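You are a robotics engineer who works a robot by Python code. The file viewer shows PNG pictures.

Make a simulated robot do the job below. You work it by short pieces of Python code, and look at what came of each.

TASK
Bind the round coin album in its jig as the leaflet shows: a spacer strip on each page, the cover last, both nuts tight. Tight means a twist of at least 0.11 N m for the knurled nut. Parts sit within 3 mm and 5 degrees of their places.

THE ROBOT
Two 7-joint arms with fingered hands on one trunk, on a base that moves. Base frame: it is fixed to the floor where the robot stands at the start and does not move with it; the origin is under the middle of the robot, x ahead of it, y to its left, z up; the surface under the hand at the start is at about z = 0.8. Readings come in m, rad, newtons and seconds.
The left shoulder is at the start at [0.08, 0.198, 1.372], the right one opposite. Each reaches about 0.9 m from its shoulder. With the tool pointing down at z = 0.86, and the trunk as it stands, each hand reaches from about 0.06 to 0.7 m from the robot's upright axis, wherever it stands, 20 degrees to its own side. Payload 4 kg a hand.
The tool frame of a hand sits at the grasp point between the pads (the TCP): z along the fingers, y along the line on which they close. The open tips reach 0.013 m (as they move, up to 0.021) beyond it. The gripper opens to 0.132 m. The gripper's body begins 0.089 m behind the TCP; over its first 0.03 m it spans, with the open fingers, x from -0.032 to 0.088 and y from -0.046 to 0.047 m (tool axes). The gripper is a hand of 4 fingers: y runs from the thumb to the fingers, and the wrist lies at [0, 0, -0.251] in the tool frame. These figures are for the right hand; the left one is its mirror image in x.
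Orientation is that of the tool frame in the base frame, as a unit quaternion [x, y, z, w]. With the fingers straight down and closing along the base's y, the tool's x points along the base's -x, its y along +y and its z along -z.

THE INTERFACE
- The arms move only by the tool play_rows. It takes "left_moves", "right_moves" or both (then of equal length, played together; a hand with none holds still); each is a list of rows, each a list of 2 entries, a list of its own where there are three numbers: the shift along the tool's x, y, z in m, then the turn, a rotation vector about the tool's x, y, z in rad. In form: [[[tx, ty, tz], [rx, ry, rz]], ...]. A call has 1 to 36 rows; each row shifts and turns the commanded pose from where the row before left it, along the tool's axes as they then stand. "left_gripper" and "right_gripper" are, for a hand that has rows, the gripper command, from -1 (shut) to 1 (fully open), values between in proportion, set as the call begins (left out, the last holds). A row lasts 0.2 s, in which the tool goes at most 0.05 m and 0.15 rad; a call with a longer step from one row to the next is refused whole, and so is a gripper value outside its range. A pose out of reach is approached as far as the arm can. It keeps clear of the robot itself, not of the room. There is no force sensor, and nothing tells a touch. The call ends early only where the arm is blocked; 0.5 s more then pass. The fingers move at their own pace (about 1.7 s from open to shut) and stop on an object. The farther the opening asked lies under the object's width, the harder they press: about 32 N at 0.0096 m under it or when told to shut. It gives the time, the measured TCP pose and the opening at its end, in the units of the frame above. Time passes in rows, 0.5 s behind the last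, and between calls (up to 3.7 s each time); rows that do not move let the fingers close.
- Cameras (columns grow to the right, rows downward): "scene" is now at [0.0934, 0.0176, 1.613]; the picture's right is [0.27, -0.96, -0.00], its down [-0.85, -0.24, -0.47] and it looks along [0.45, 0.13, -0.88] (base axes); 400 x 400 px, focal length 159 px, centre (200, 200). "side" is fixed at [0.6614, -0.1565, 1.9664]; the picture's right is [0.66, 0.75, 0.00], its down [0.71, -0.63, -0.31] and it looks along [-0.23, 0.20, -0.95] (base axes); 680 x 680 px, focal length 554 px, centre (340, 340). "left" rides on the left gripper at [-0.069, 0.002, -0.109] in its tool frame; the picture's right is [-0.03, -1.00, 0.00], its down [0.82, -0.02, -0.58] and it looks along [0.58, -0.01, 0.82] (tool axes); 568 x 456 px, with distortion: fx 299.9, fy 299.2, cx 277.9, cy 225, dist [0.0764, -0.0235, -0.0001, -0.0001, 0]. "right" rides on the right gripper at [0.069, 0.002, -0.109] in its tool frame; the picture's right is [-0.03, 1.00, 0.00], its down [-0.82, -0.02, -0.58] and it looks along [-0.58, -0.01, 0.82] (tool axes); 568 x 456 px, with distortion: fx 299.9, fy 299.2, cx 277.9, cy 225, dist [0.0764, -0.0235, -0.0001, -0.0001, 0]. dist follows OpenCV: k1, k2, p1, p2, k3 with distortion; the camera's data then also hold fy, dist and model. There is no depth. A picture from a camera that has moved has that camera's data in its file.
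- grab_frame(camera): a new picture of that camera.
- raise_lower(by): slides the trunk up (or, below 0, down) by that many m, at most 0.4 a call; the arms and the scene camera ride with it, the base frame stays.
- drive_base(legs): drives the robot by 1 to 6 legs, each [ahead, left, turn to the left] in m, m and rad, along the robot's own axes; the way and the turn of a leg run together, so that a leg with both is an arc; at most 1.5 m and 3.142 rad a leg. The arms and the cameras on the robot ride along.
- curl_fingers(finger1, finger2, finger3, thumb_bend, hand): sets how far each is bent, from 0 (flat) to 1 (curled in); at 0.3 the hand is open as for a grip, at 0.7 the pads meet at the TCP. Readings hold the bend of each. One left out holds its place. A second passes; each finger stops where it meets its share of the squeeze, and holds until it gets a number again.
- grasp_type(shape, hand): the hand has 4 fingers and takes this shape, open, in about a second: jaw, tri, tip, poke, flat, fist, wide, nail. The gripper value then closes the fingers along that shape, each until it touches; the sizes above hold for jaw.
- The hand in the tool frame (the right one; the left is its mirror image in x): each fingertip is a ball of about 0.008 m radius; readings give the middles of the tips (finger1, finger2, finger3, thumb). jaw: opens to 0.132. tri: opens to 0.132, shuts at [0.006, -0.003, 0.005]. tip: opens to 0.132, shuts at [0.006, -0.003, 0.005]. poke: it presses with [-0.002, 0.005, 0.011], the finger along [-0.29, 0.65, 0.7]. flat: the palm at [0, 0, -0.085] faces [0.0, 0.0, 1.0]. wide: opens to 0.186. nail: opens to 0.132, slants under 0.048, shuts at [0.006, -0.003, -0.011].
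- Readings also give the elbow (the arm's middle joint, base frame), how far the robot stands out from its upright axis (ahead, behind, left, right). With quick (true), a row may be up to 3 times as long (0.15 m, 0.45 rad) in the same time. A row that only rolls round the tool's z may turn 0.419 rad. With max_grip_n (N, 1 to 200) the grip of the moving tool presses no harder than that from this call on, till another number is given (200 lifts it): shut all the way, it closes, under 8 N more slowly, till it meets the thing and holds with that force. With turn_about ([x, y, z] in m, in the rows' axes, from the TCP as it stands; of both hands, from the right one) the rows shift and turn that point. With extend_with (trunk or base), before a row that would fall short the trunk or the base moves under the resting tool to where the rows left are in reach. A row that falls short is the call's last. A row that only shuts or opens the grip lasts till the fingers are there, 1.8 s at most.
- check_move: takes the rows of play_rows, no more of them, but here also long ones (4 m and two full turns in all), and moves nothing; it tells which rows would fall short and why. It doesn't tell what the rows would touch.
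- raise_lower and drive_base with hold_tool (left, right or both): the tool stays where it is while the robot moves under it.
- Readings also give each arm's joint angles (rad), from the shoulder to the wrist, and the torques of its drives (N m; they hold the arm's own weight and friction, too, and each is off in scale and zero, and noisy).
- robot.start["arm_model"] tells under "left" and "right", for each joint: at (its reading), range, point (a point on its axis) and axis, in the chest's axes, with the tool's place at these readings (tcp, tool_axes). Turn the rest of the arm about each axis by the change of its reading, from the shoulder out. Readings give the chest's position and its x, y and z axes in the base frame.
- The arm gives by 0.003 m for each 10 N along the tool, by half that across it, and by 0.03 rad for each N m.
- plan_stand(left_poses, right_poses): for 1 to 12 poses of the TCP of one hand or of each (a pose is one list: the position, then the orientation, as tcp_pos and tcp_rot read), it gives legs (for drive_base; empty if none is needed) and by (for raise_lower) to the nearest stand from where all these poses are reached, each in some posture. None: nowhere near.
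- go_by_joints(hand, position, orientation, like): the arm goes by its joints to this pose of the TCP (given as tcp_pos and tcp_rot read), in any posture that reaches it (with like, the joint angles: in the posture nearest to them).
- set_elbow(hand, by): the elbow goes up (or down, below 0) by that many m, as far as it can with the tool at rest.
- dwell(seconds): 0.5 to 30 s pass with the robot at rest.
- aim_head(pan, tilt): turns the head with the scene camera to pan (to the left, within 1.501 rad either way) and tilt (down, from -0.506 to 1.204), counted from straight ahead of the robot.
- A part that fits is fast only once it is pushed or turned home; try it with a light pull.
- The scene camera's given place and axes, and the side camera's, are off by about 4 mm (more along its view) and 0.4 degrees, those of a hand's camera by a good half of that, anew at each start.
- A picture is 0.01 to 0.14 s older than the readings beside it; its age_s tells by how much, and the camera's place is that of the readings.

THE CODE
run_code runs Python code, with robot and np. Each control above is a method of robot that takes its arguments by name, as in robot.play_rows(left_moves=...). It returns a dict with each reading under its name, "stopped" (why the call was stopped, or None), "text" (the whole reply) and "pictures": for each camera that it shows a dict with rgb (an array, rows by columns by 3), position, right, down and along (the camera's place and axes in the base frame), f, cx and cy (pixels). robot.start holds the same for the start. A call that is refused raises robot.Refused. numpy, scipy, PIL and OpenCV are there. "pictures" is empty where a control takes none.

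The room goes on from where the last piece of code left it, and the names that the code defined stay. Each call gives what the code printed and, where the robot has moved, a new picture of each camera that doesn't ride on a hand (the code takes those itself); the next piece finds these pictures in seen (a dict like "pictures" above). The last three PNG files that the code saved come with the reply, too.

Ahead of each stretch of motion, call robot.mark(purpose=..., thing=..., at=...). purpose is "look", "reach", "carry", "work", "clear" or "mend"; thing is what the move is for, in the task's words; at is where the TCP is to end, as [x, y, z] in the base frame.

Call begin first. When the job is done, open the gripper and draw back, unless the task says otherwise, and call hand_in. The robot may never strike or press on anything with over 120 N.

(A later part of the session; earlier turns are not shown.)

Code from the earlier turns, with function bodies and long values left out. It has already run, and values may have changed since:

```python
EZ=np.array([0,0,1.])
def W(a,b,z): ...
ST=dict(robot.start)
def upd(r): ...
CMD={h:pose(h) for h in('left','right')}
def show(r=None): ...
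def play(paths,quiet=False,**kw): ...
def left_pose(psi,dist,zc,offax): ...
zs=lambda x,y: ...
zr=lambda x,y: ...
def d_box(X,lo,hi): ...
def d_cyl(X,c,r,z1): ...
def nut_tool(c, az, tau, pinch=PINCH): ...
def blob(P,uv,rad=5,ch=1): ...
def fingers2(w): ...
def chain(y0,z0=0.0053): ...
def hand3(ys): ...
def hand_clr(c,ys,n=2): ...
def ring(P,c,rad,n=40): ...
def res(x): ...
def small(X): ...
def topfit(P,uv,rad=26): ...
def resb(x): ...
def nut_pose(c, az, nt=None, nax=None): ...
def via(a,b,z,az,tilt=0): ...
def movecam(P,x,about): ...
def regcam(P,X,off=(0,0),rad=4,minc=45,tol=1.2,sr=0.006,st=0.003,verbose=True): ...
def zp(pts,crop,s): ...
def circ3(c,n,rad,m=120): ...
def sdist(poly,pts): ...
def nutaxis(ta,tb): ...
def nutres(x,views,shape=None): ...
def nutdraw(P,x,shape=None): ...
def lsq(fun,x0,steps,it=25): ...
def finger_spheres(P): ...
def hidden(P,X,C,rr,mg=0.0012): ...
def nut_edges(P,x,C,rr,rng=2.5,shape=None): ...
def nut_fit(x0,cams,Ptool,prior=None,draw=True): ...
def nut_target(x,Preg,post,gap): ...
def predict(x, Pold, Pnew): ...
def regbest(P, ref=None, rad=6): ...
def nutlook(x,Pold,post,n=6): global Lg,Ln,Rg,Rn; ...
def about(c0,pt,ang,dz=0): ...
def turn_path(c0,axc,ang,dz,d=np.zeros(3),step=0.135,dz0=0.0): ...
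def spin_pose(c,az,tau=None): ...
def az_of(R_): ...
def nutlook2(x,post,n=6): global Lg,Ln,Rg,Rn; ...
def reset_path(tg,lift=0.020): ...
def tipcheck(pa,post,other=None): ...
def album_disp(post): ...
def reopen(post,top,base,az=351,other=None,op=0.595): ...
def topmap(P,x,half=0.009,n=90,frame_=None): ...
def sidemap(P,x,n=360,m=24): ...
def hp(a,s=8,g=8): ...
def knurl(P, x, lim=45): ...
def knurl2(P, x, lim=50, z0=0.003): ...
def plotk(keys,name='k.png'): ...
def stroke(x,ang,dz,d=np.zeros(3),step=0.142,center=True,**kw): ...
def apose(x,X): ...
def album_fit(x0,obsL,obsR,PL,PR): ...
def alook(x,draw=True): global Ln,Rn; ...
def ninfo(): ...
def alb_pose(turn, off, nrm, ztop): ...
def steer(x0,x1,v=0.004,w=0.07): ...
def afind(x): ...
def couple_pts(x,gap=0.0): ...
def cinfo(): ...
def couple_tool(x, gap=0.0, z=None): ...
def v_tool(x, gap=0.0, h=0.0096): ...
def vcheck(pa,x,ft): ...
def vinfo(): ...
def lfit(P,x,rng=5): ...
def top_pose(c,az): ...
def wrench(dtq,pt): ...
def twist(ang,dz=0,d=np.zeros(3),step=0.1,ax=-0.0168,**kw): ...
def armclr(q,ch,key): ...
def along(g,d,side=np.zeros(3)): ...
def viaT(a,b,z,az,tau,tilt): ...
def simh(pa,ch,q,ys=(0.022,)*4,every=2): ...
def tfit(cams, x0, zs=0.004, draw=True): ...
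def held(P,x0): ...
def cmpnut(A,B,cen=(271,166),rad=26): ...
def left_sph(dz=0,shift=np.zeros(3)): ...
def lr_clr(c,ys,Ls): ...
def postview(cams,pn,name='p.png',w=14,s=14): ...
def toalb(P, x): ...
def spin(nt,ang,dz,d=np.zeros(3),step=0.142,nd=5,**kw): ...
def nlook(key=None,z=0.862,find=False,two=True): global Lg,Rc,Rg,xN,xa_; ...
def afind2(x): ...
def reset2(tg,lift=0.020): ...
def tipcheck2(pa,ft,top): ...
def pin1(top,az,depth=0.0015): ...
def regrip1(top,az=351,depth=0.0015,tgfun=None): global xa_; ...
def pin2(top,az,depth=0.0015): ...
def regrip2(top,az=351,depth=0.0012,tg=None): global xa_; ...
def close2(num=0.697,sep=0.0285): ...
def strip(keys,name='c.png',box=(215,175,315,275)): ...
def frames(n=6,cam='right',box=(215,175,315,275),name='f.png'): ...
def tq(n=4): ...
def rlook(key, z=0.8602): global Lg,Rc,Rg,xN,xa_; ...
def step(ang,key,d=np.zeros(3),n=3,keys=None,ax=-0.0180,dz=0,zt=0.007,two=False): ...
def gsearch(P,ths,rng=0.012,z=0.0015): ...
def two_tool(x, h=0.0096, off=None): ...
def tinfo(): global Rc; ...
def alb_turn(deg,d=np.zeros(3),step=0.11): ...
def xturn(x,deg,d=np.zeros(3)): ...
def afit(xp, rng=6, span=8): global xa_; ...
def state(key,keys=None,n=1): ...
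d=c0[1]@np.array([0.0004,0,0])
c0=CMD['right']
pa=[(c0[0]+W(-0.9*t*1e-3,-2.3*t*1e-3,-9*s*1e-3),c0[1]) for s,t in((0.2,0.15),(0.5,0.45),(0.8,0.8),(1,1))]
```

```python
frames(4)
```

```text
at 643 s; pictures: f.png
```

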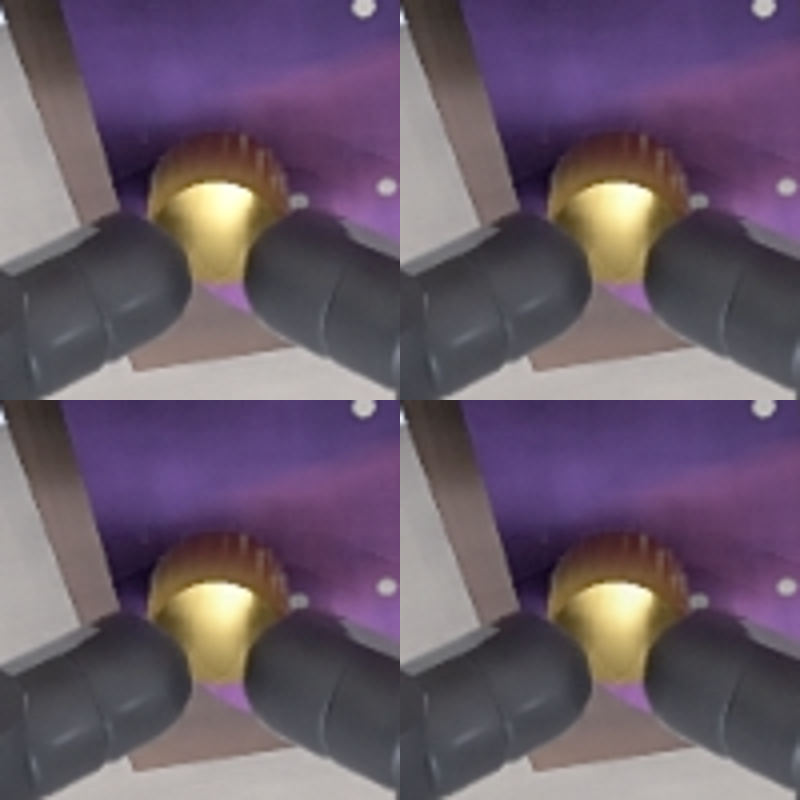

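```python
r=upd(robot.dwell(seconds=0.5));show(r)
state('N_u7')
```

```text
left tab [0.1655 0.3502 0.9266] err mm [-0.9 -0.7  1. ] mrad [-1. -4. -2.] w 0.1323 q [ 1.34 -0.7   1.53  0.64  2.68  2.88  1.33] clr (0.042, 'wallL', 31)
right tab [0.2847 0.2447 0.8721] err mm [2.2 0.1 9.1] mrad [14.  1.  7.] w 0.1079 q [-0.95  0.3   0.81  0.54  0.66 -1.99 -2.72] clr (0.116, 'table', 4)
t 643.1 chest [-0.0437 -0.0601  1.3424]
tq mean [ 0.75  6.25  4.58  2.12 -0.36  0.29  0.08] J7 [0.08]
t 643.1 tips [[-17.8, 8.9, 5.7], [-17.5, -12.3, 5.7]] [0.36, 0.69, 0.68, 0.41]
hand presses with (a,b,z) N [  1.2   2.7 -18.3] twist cw 0.054 resid [-0.63  0.47 -0.13 -0.05 -0.05 -0.01  0.  ]
force in tool [ 0.6 -2.6 18.3]
dots 12 13 worst 0.50 | turn -3.03 deg normal mrad [1.8 1.4] centre - nominal mm [-0.58 -1.29  0.35] | centre in tool [0.0103 0.035  0.0232] tq [0.75, 6.25, 4.58, 2.12, -0.36, 0.29, 0.08] w 0.1079
top [0.2654 0.2494 0.8601] tilt [ 0.5 -0.7] n [(15, 17), (9, 16)] rms 0.22 in tool [-0.0167 -0.0013  0.0126] [ 0.007 -0.005 -1.   ]
az 349.7 post moved [ 1.5 -0.2  0.3] real-CMD [0.6 0.2 9.9] tips [[18.3, 64.1, 5.2], [-17.8, 8.9, 5.7], [-17.5, -12.3, 5.7], [18.4, -59.3, 4.7]]
at 643 s; pictures: scene, side, z.png, k.png, c.png
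```

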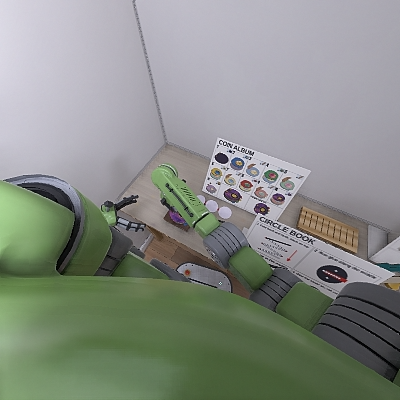

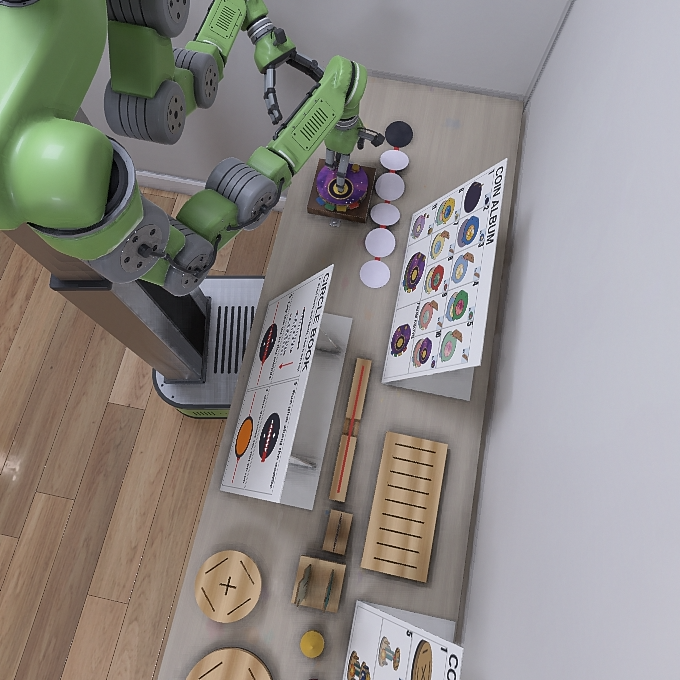

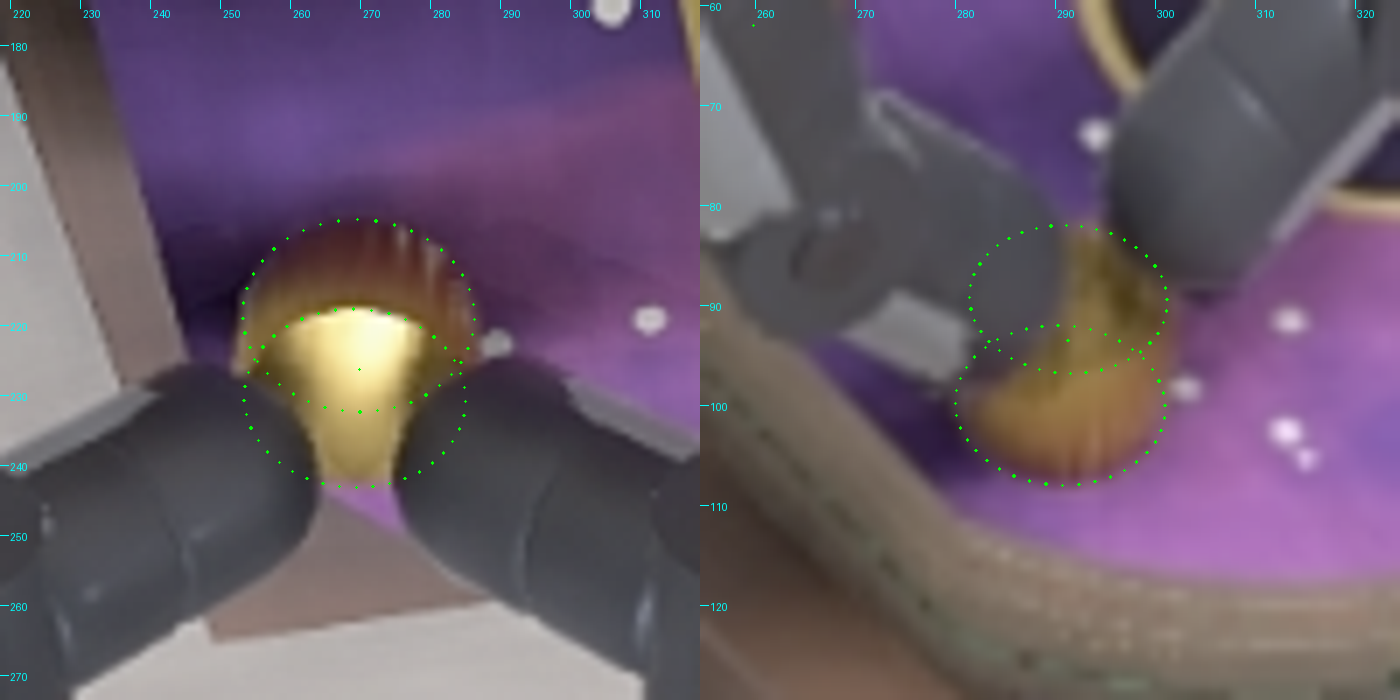

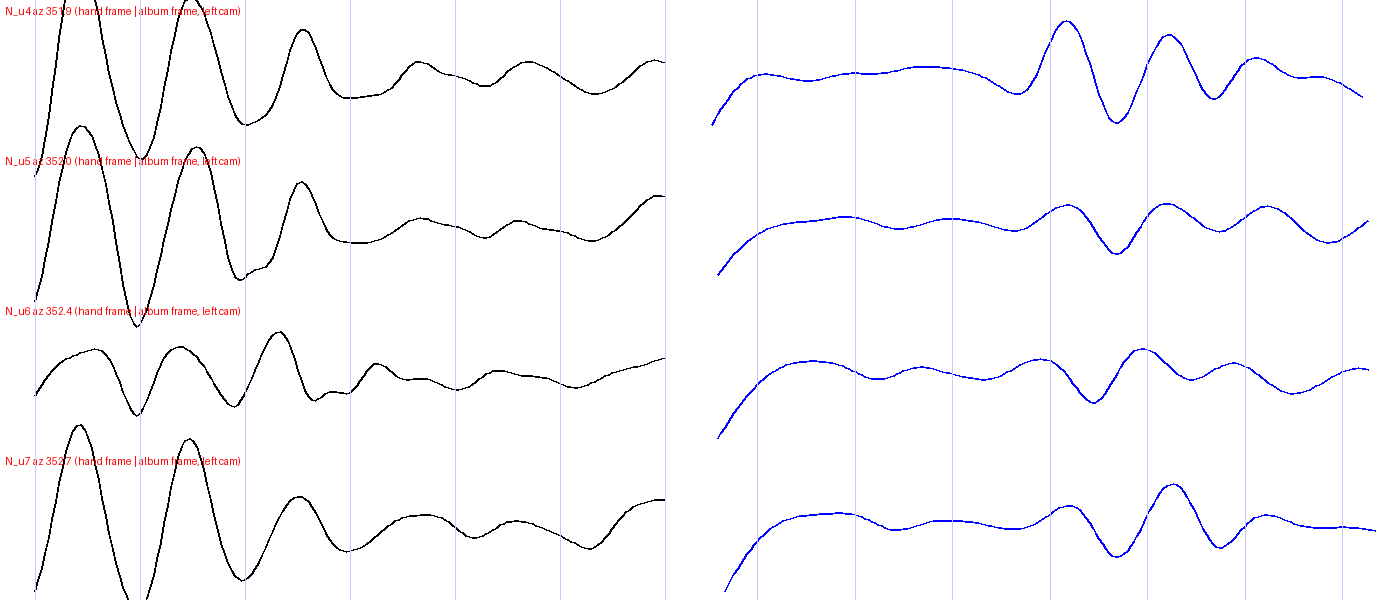

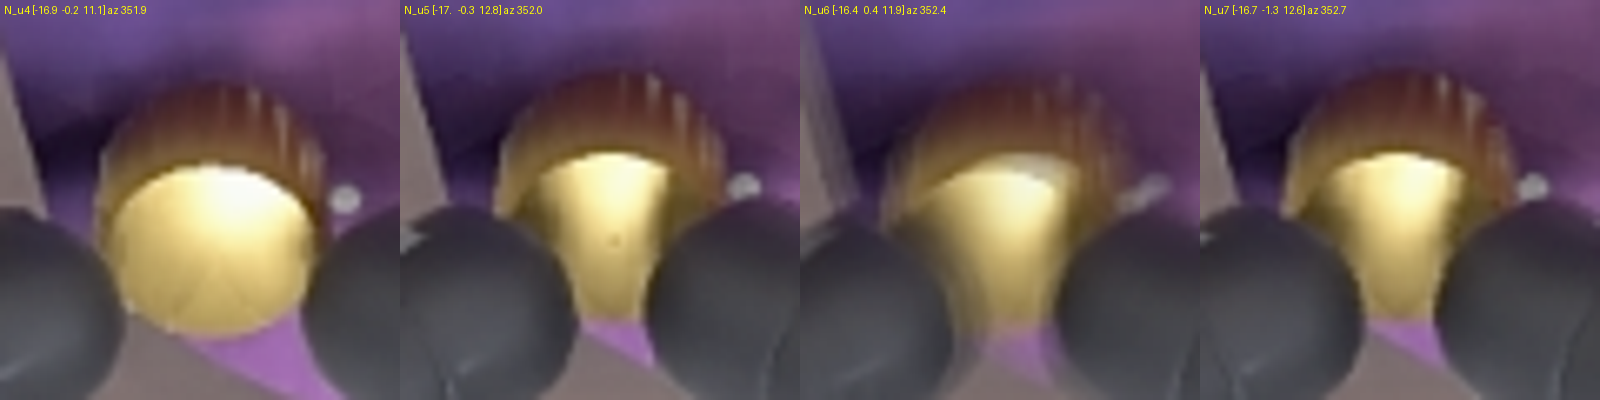

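```python
def ptwist(deg,dn,key,lat=(-0.10,-0.27),extra=np.zeros(3),n=1,keys=None,ax=-0.0170):
    c0=CMD['right'];axc=c0[0]+c0[1]@np.array([ax,0,0.013]);d=W(lat[0]*dn,lat[1]*dn,-dn)+extra
    m=int(np.ceil(abs(np.radians(deg))/0.1))+1;w=np.ones(m);w[0]=w[-1]=0.5;s=list(np.cumsum(w)/w.sum())
    k=int(np.ceil(np.linalg.norm(d)/0.004)) if np.linalg.norm(d)>0.002 else 0
    pa=[(c0[0]+d*(i+1)/(k+1),c0[1]) for i in range(k)]
    for t in s:
        p,R_=about(c0,axc,np.radians(deg)*t);pa.append((p+d,R_))
    robot.mark(purpose='work',thing='second knurled nut',at=[float(v) for v in pa[-1][0]])
    r=play({'right':pa});state(key,keys=keys,n=n)
ptwist(11,0.007,'N_u8',keys=['N_u5','N_u7','N_u8'])
```

```text
left tab [0.1652 0.3495 0.9274] err mm [-1.2 -1.5  1.8] mrad [-2. -4.  1.] w 0.1323 q [ 1.34 -0.7   1.53  0.64  2.68  2.88  1.33] clr (0.043, 'wallL', 31)
right tab [0.2836 0.24   0.8715] err mm [ 2.7  0.4 15.5] mrad [25. -7. -0.] w 0.1079 q [-0.95  0.26  0.84  0.53  0.65 -1.97 -2.54] clr (0.115, 'table', 4)
t 644.5 chest [-0.0449 -0.0611  1.3426]
tq mean [ 1.08  1.92  0.86 -0.15 -0.33  0.98  0.1 ] J7 [0.1]
t 644.5 tips [[-18.9, 9.3, 5.2], [-18.0, -12.7, 5.1]] [0.36, 0.7, 0.67, 0.41]
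hand presses with (a,b,z) N [  2.2   6.9 -29.3] twist cw 0.011 resid [ 0.07 -0.22  0.11  0.    0.    0.   -0.  ]
force in tool [-0.2 -6.5 29.4]
dots 13 12 worst 0.62 | turn -3.43 deg normal mrad [-0.2  6.1] centre - nominal mm [-1.3  -1.06 -0.7 ] | centre in tool [0.0168 0.0288 0.0229] tq [1.08, 1.92, 0.86, -0.15, -0.33, 0.98, 0.1] w 0.1079
top [0.2655 0.2494 0.8602] tilt [-0.4 -0.3] n [(19, 13), (6, 19)] rms 0.26 in tool [-0.0162 -0.0022  0.0127] [-0.019 -0.021 -1.   ]
az 339.1 post moved [ 1.1  0.3 -1. ] real-CMD [-0.1  1.9 15.8] tips [[18.3, 64.1, 5.2], [-18.9, 9.3, 5.2], [-18.0, -12.7, 5.1], [18.4, -59.3, 4.7]]
at 645 s; pictures: scene, side, z.png, k.png, c.png
```

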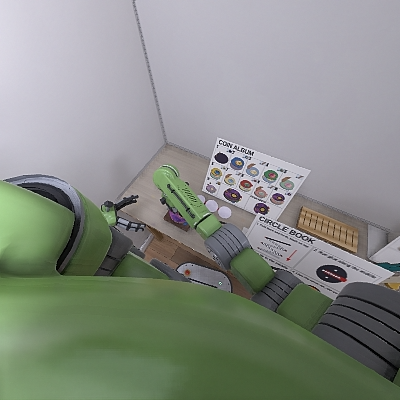

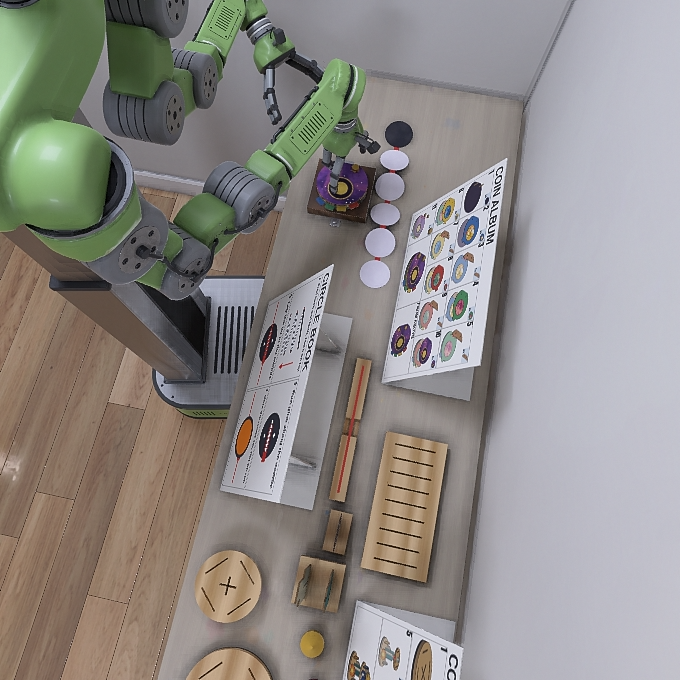

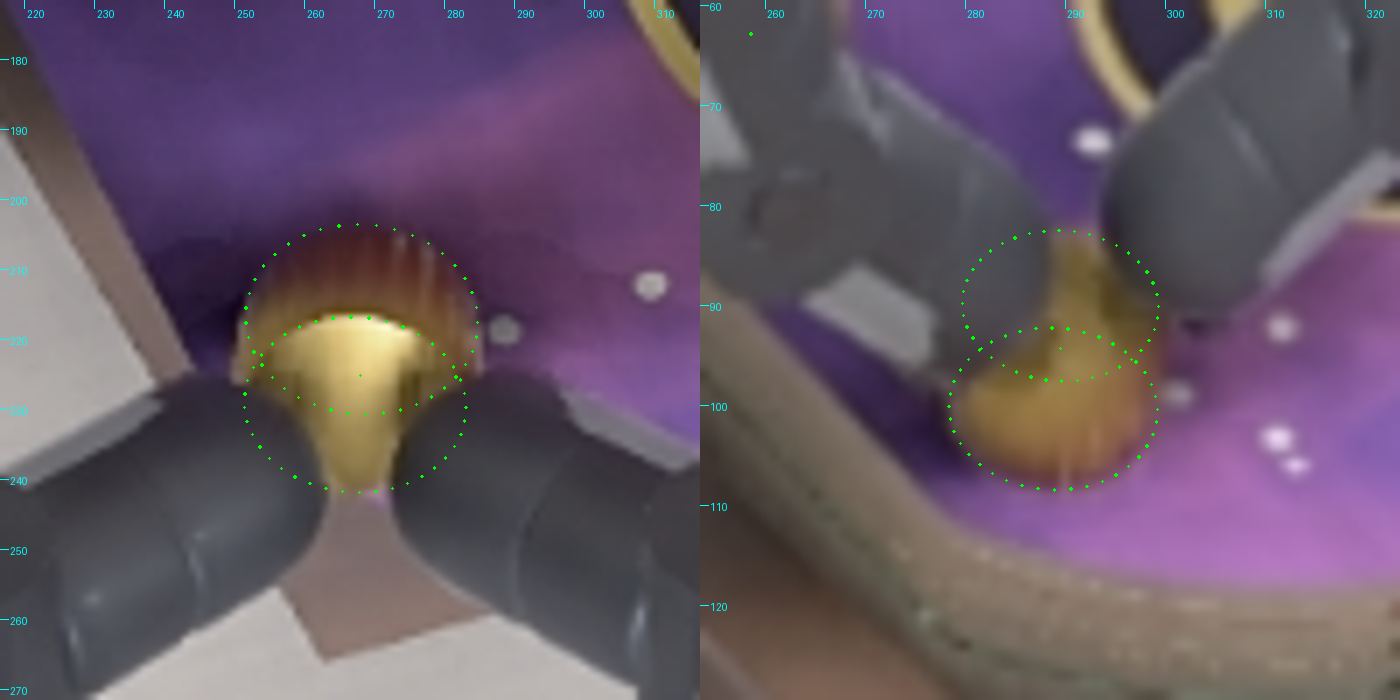

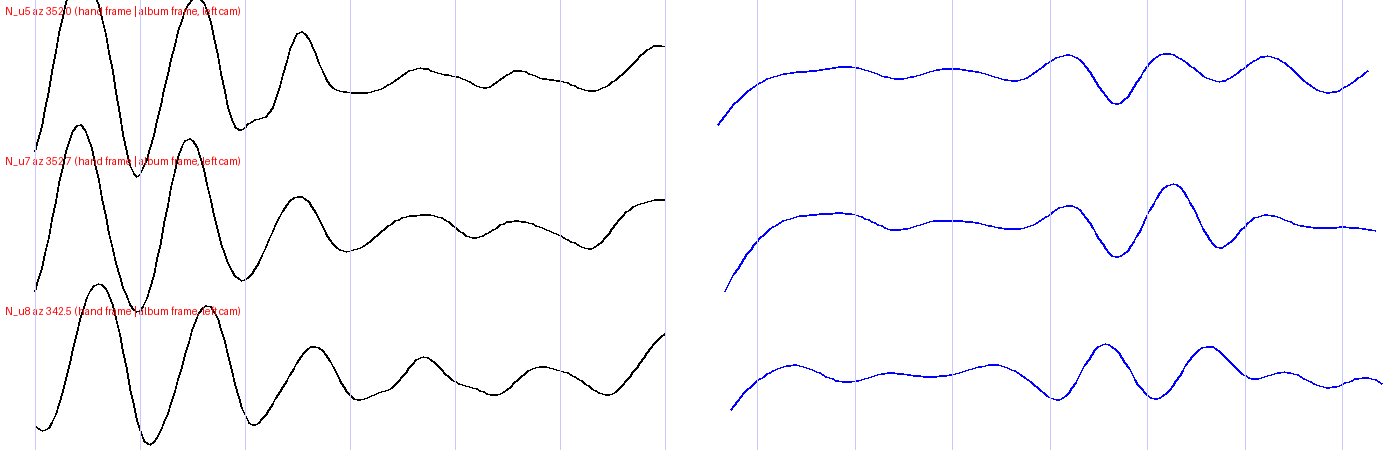

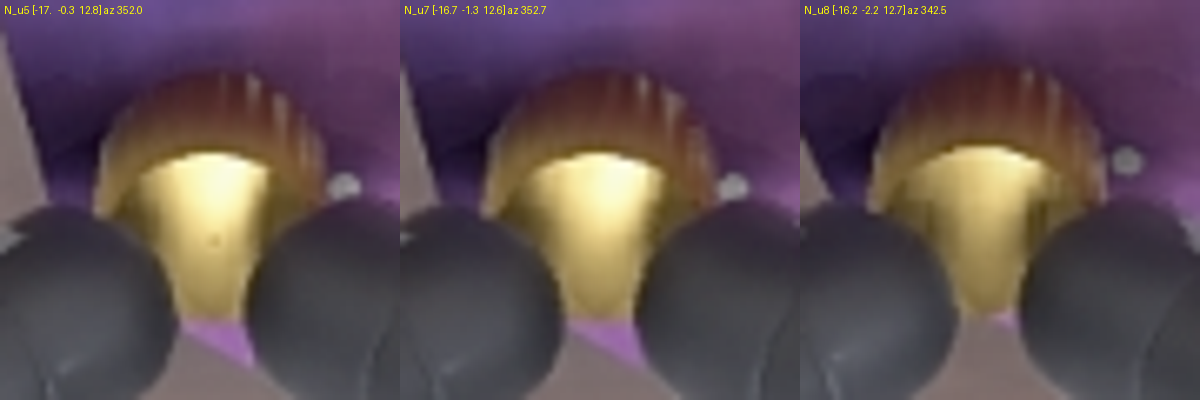

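```python
def ptwist(deg,dn,key,lat=(-0.10,-0.27),extra=np.zeros(3),n=1,keys=None,ax=(-0.0166,-0.002)):
    c0=CMD['right'];axc=c0[0]+c0[1]@np.array([ax[0],ax[1],0.013]);d=W(lat[0]*dn,lat[1]*dn,-dn)+extra
    m=int(np.ceil(abs(np.radians(deg))/0.1))+1;w=np.ones(m);w[0]=w[-1]=0.5;s=list(np.cumsum(w)/w.sum())
    k=int(np.ceil(dn/0.004)) if dn>0.002 else 0
    pa=[(c0[0]+d*(i+1)/(k+1),c0[1]) for i in range(k)]
    for i,t in enumerate(s):
        p,R_=about(c0,axc,np.radians(deg)*t);pa.append((p+d*(1 if k else min(1,(i+1)/2)),R_))
    robot.mark(purpose='work',thing='second knurled nut',at=[float(v) for v in pa[-1][0]])
    r=play({'right':pa});state(key,keys=keys,n=n)
ptwist(22,0,'N_u9',extra=W(-0.0005,-0.0020,0),keys=['N_u7','N_u8','N_u9'])
```

```text
left tab [0.1658 0.3499 0.9278] err mm [-0.6 -1.   2.2] mrad [-0. -3.  0.] w 0.1323 q [ 1.34 -0.71  1.53  0.64  2.68  2.88  1.33] clr (0.042, 'wallL', 31)
right tab [0.2794 0.2367 0.8705] err mm [ 3.   4.1 14.5] mrad [ 29. -16.   7.] w 0.1079 q [-0.95  0.21  0.92  0.51  0.64 -1.96 -2.15] clr (0.115, 'table', 4)
t 646.2 chest [-0.0433 -0.0595  1.3428]
tq mean [ 0.13 -0.89 -1.57 -2.88 -0.04 -1.18 -0.04] J7 [-0.04]
t 646.2 tips [[-17.9, 12.1, 4.2], [-17.5, -8.9, 5.0]] [0.36, 0.68, 0.69, 0.41]
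hand presses with (a,b,z) N [ -3.3  -3.2 -26. ] twist cw 0.077 resid [-0.26  0.87  0.08 -0.3  -0.02 -0.    0.  ]
force in tool [ 0.2  5.3 25.9]
dots 11 11 worst 0.76 | turn -3.92 deg normal mrad [0.3 1.9] centre - nominal mm [-1.42 -0.57  0.3 ] | centre in tool [0.0267 0.0171 0.0216] tq [0.13, -0.89, -1.57, -2.88, -0.04, -1.18, -0.04] w 0.1079
top [0.2654 0.2494 0.8602] tilt [ 0.2 -0.1] n [(19, 12), (10, 19)] rms 0.24 in tool [-0.0155  0.0006  0.0114] [-0.014 -0.027 -1.   ]
az 316.6 post moved [1.3 0.9 0.2] real-CMD [ 1.9  7.1 15.6] tips [[18.3, 64.1, 5.2], [-17.9, 12.1, 4.2], [-17.5, -8.9, 5.0], [18.4, -59.3, 4.7]]
at 646 s; pictures: scene, side, z.png, k.png, c.png
```

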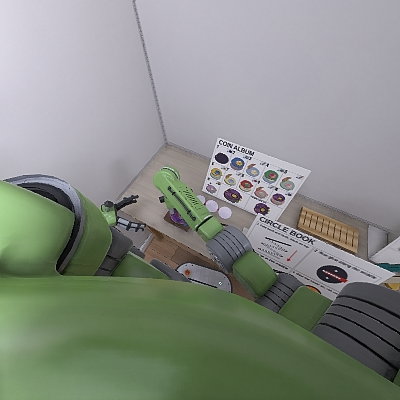

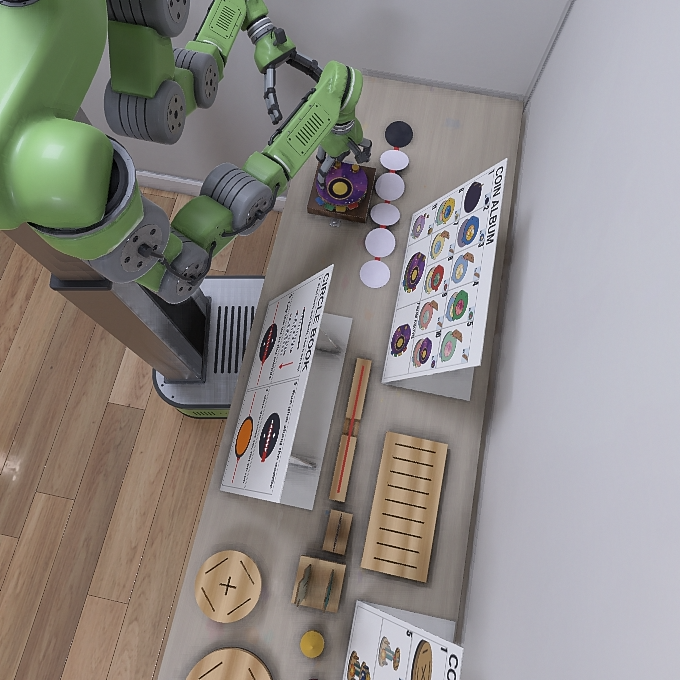

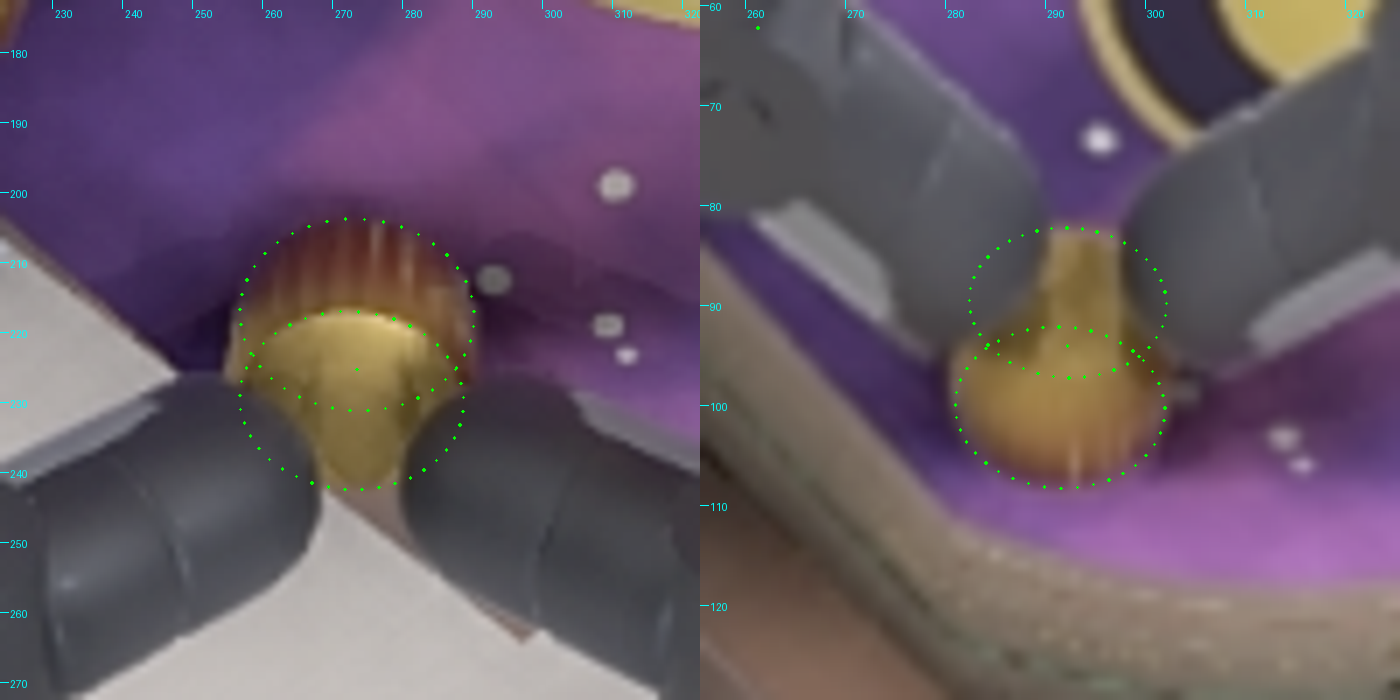

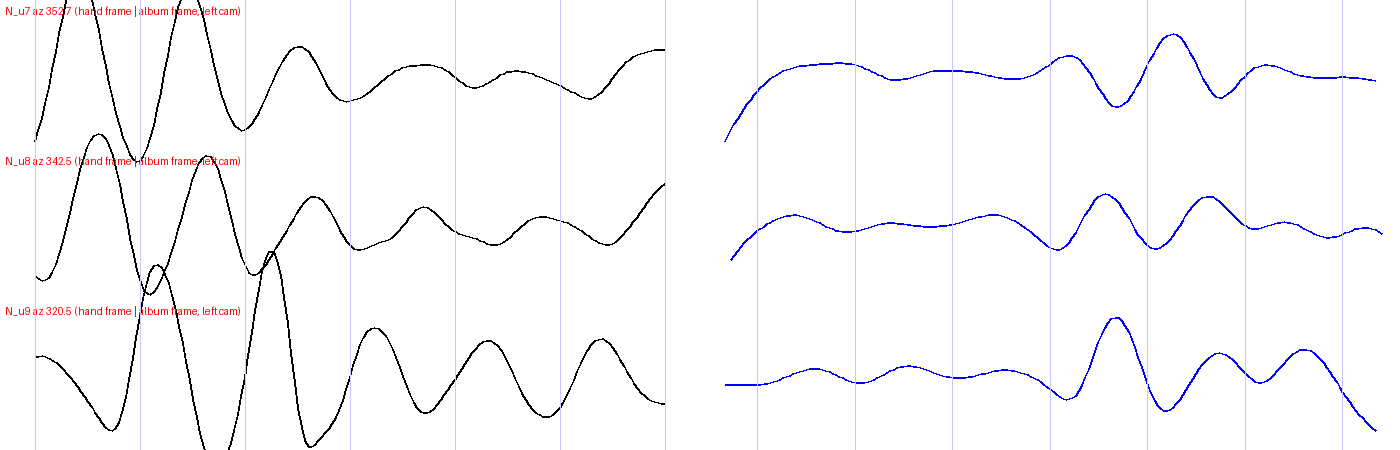

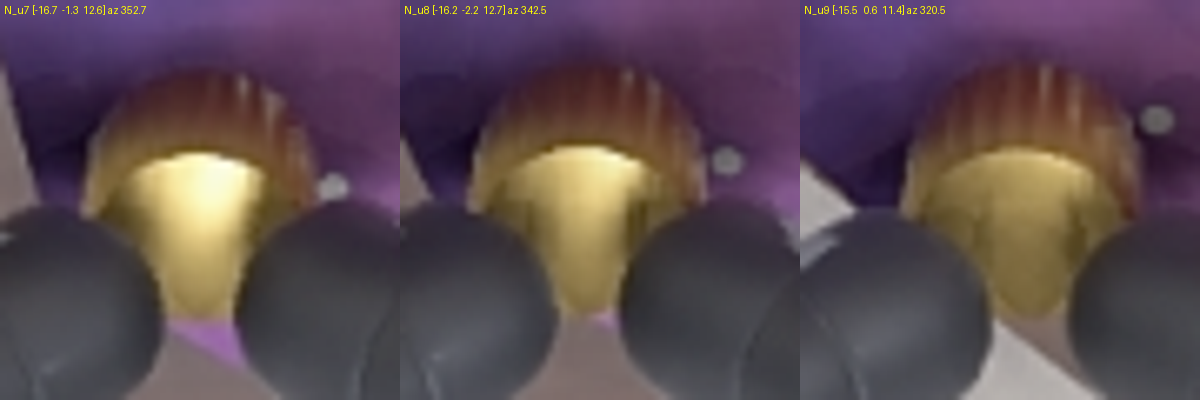

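```python
ex=W(0.0004,0.0008,0)+CMD['right'][1]@np.array([0.0010,0,0])
ptwist(11,0.011,'N_u10',extra=ex,keys=['N_u8','N_u9','N_u10'],ax=(-0.0166,-0.0005))
```

```text
left tab [0.1632 0.3481 0.9274] err mm [-3.2 -2.8  1.8] mrad [-4. -4.  2.] w 0.1323 q [ 1.34 -0.71  1.53  0.63  2.68  2.88  1.33] clr (0.044, 'wallL', 31)
right tab [0.2752 0.2337 0.8706] err mm [ 1.1  6.  25.6] mrad [ 39. -36.   2.] w 0.1079 q [-0.95  0.17  0.96  0.52  0.64 -1.93 -1.98] clr (0.117, 'table', 4)
t 647.7 chest [-0.0465 -0.0618  1.343 ]
tq mean [ 1.68 -7.28 -8.79 -6.86 -0.97 -0.18  0.1 ] J7 [0.1]
t 647.7 tips [[-17.9, 8.3, 6.2], [-18.3, -11.6, 5.7]] [0.36, 0.7, 0.68, 0.41]
hand presses with (a,b,z) N [  2.8   5.2 -46.6] twist cw 0.066 resid [ 0.02  0.42  0.03 -0.14  0.   -0.   -0.  ]
force in tool [-0.9 -3.4 46.8]
dots 12 13 worst 0.73 | turn -3.47 deg normal mrad [0.8 4.6] centre - nominal mm [-0.28 -2.05  0.13] | centre in tool [0.0299 0.0058 0.0219] tq [1.68, -7.28, -8.79, -6.86, -0.97, -0.18, 0.1] w 0.1079
top [0.2653 0.2493 0.8602] tilt [-0.5 -0.9] n [(16, 17), (11, 19)] rms 0.28 in tool [-0.0148 -0.0022  0.0125] [-0.031 -0.027 -0.999]
az 305.9 post moved [ 2.1 -0.7 -0. ] real-CMD [ 0.2  6.9 27. ] tips [[18.3, 64.1, 5.2], [-17.9, 8.3, 6.2], [-18.3, -11.6, 5.7], [18.4, -59.3, 4.7]]
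at 648 s; pictures: scene, side, z.png, k.png, c.png
```

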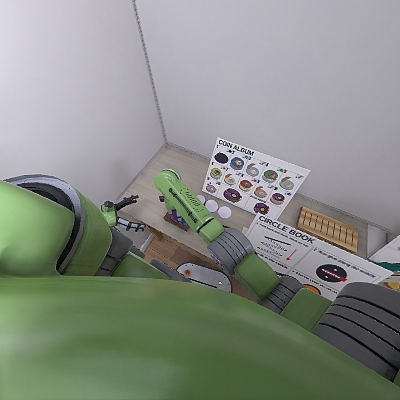

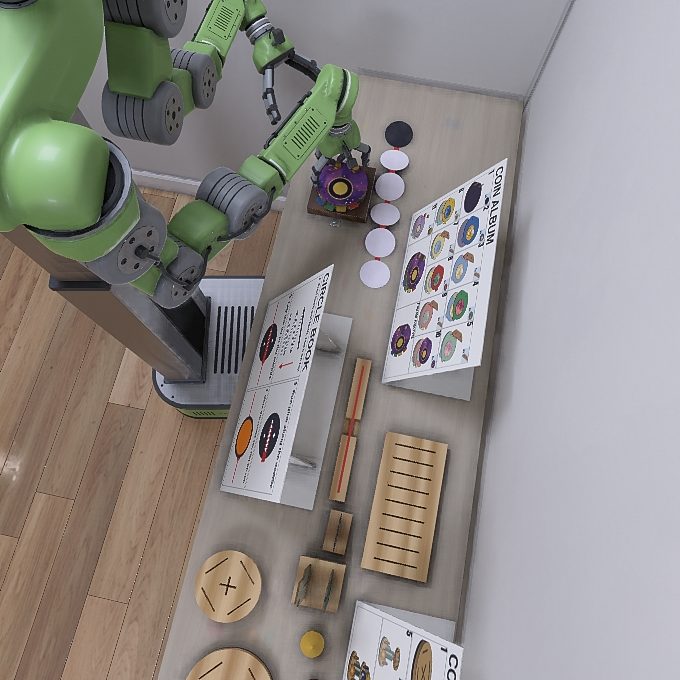

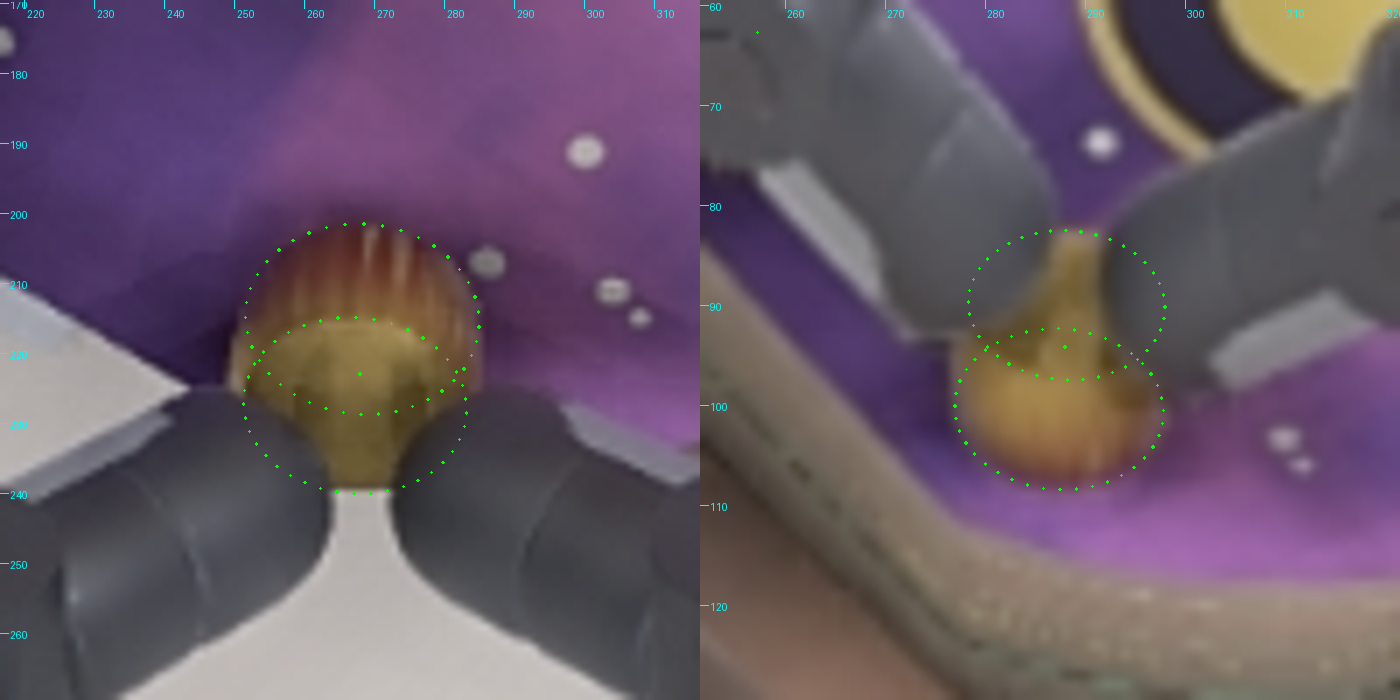

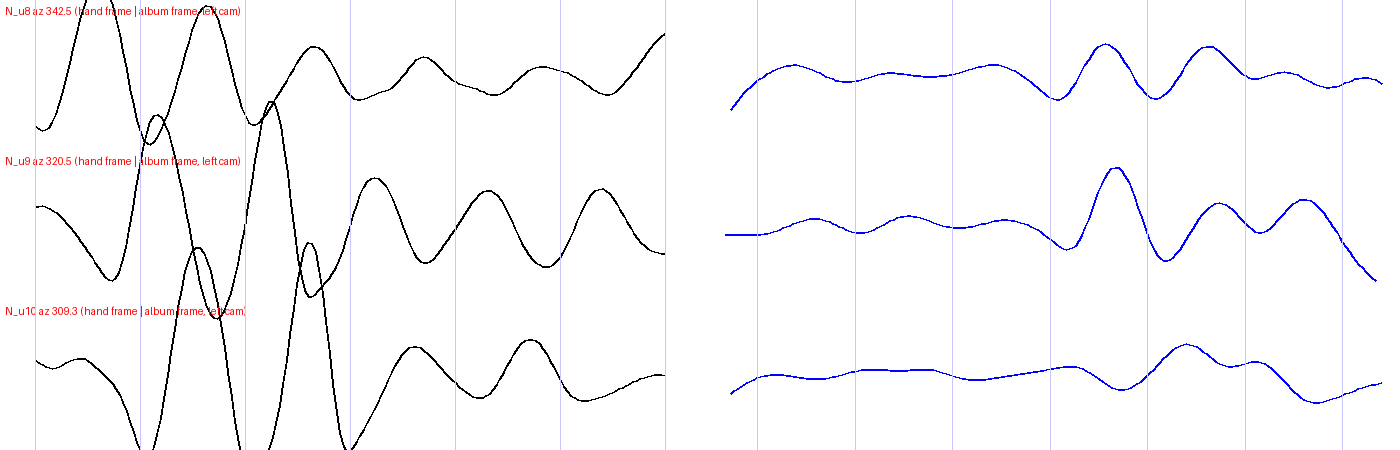

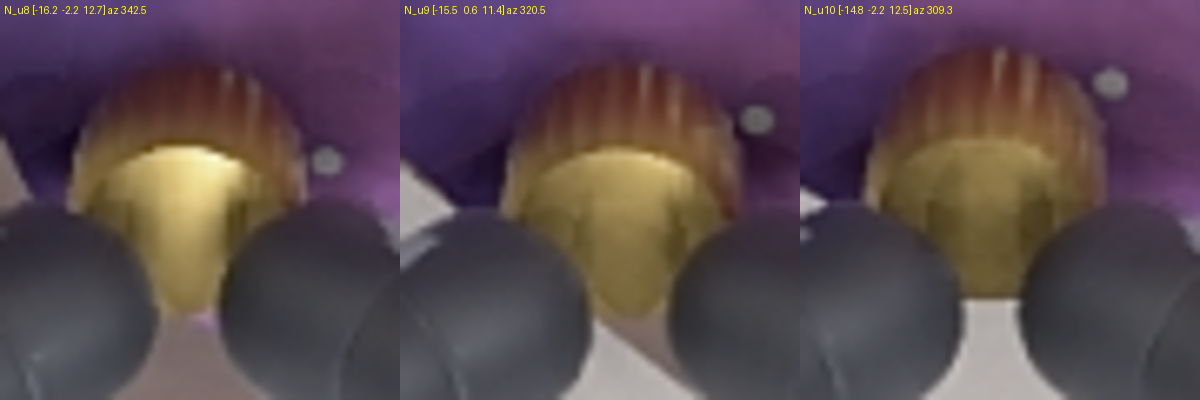

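```python
ex=CMD['right'][1]@np.array([0.0015,0,0])
ptwist(11,0.0,'N_u11',extra=ex,keys=['N_u9','N_u10','N_u11'],ax=(-0.0160,-0.001))
```

```text
left tab [0.1628 0.3484 0.9275] err mm [-3.6 -2.5  1.9] mrad [-4. -4.  2.] w 0.1323 q [ 1.34 -0.71  1.53  0.63  2.68  2.88  1.33] clr (0.044, 'wallL', 31)
right tab [0.2729 0.2333 0.8716] err mm [ 0.7  8.2 26.6] mrad [ 32. -45.  -0.] w 0.1079 q [-0.96  0.15  0.98  0.5   0.64 -1.92 -1.8 ] clr (0.116, 'table', 4)
t 648.7 chest [-0.0465 -0.0623  1.3426]
tq mean [ 3.49 -9.26 -9.69 -7.26 -2.06 -1.35  0.03] J7 [0.03]
t 648.7 tips [[-17.9, 8.3, 6.2], [-17.6, -11.4, 5.4]] [0.36, 0.7, 0.68, 0.41]
hand presses with (a,b,z) N [  5.7   1.2 -46.1] twist cw -0.020 resid [-0.25 -0.5  -0.08  0.2  -0.02 -0.    0.  ]
force in tool [ 3.4 -4.2 46.2]
dots 11 13 worst 0.66 | turn -4.00 deg normal mrad [1.7 4.2] centre - nominal mm [-1.6  -1.02  1.61] | centre in tool [ 0.0308 -0.0023  0.0217] tq [3.49, -9.26, -9.69, -7.26, -2.06, -1.35, 0.03] w 0.1079
top [0.2653 0.249  0.8601] tilt [-1.4 -2.4] n [(14, 15), (10, 19)] rms 0.33 in tool [-0.0145 -0.0019  0.0125] [-0.022  0.006 -1.   ]
az 294.8 post moved [1.2 0.5 1.5] real-CMD [-1.5  9.9 28.3] tips [[18.3, 64.1, 5.2], [-17.9, 8.3, 6.2], [-17.6, -11.4, 5.4], [18.4, -59.3, 4.7]]
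at 649 s; pictures: scene, side, z.png, k.png, c.png
```

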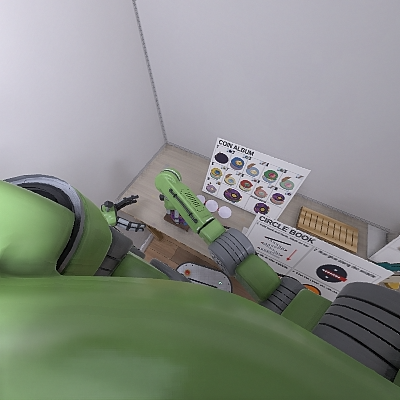

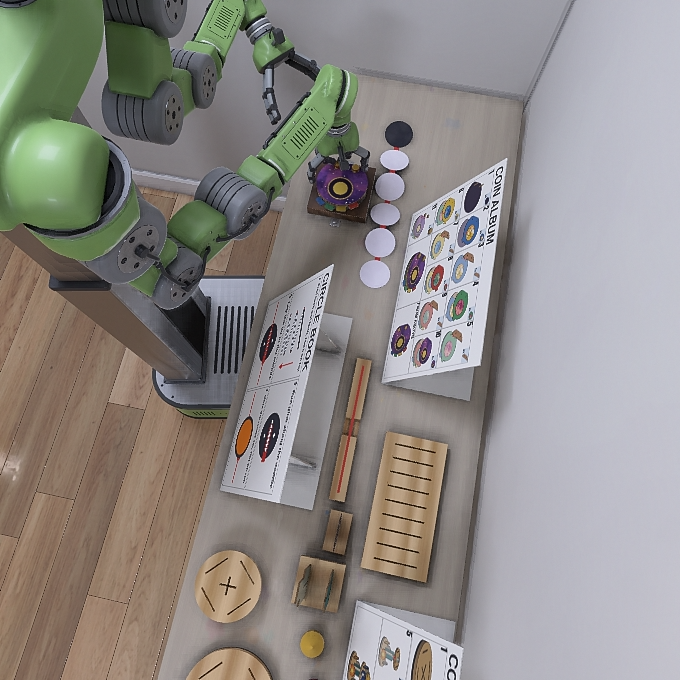

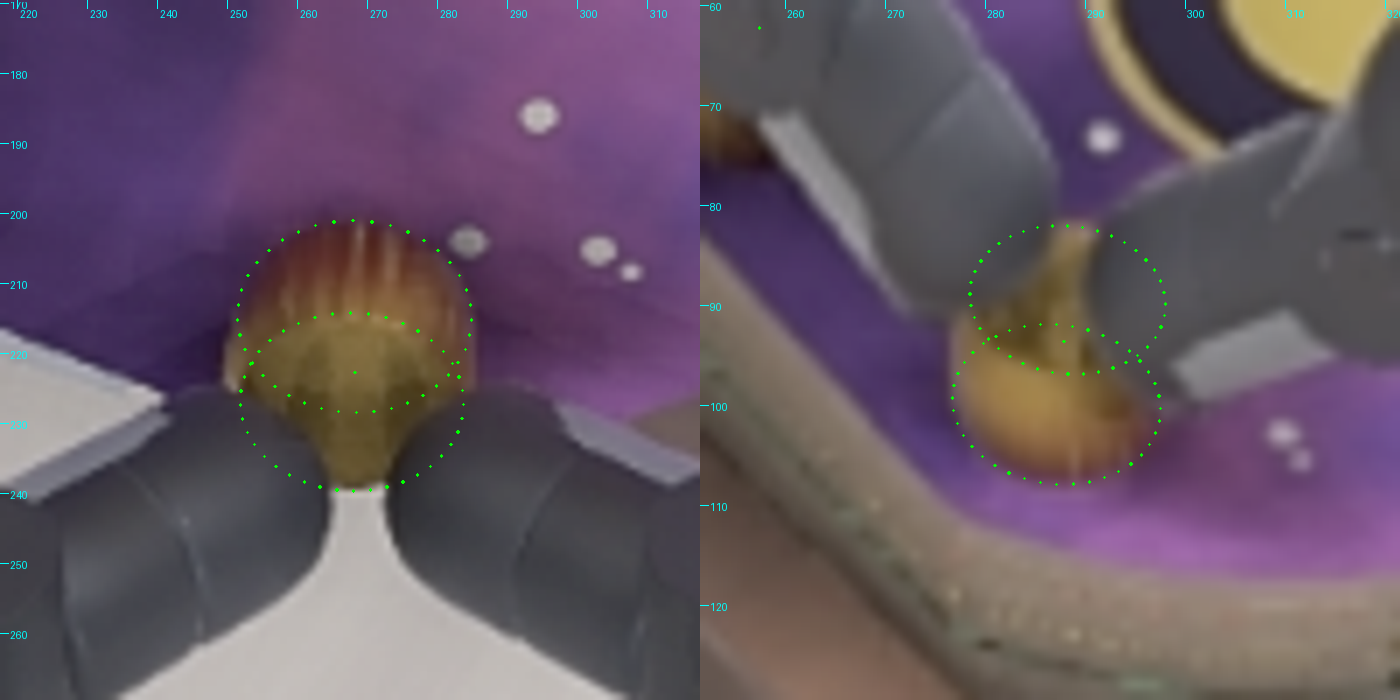

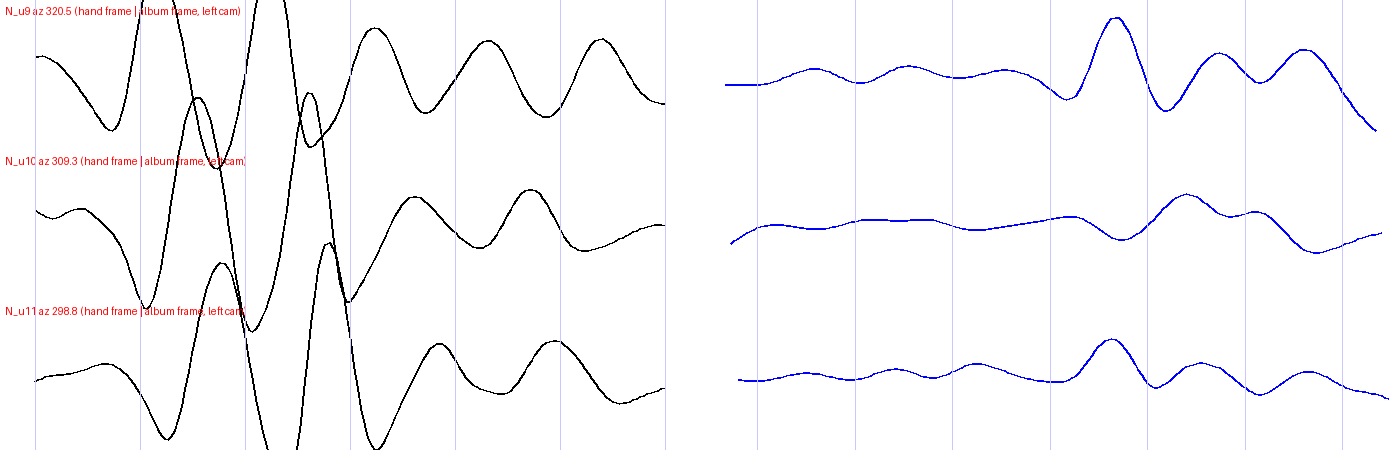

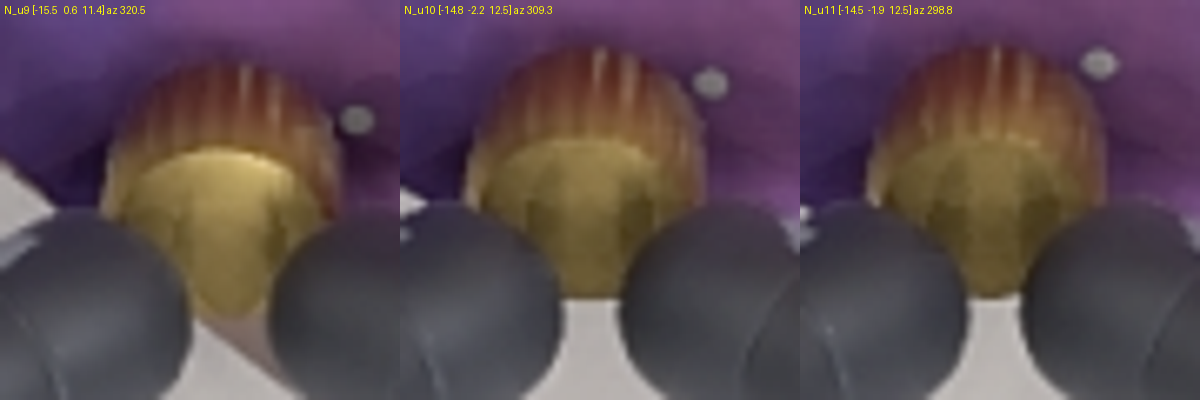

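```python
ptwist(22,0.0,'N_u12',extra=W(-0.0010,-0.0003,0),keys=['N_u10','N_u11','N_u12'],ax=(-0.0150,-0.001),n=2)
```

```text
left tab [0.164  0.35   0.9293] err mm [-2.4 -0.9  3.7] mrad [-2. -7.  1.] w 0.1323 q [ 1.34 -0.71  1.53  0.63  2.68  2.88  1.33] clr (0.043, 'wallL', 31)
right tab [0.2673 0.2329 0.8708] err mm [ 1.8  9.1 25.8] mrad [ 20. -62.   3.] w 0.1079 q [-0.97  0.12  1.04  0.46  0.62 -1.9  -1.41] clr (0.115, 'table', 4)
t 650.3 chest [-0.0478 -0.0609  1.3425]
tq mean [ 2.98  -9.15  -8.855 -7.605 -1.22  -2.28   0.06 ] J7 [0.09 0.03]
t 650.9 tips [[-18.3, 10.6, 3.2], [-17.3, -10.1, 2.6]] [0.36, 0.69, 0.7, 0.41]
hand presses with (a,b,z) N [  1.5  -4.5 -39.9] twist cw 0.075 resid [ 0.04 -0.26  0.14 -0.    0.    0.   -0.  ]
force in tool [ 6.8 -0.5 39.6]
dots 8 14 worst 0.49 | turn -4.76 deg normal mrad [0.9 1.1] centre - nominal mm [-1.56 -1.4   0.48] | centre in tool [ 0.0273 -0.0151  0.0173] tq [2.13, -7.77, -7.86, -6.9, -0.58, -2.21, 0.03] w 0.1079
top [0.2651 0.2492 0.86  ] tilt [-1.  -2.3] n [(17, 17), (5, 12)] rms 0.35 in tool [-0.0148  0.0022  0.008 ] [-0.017  0.004 -1.   ]
az 272.4 post moved [1.8 0.3 0.5] real-CMD [ 4.  10.7 22.7] tips [[18.3, 64.1, 5.2], [-18.3, 10.6, 3.2], [-17.3, -10.1, 2.6], [18.4, -59.3, 4.7]]
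at 651 s; pictures: scene, side, z.png, k.png, c.png
```

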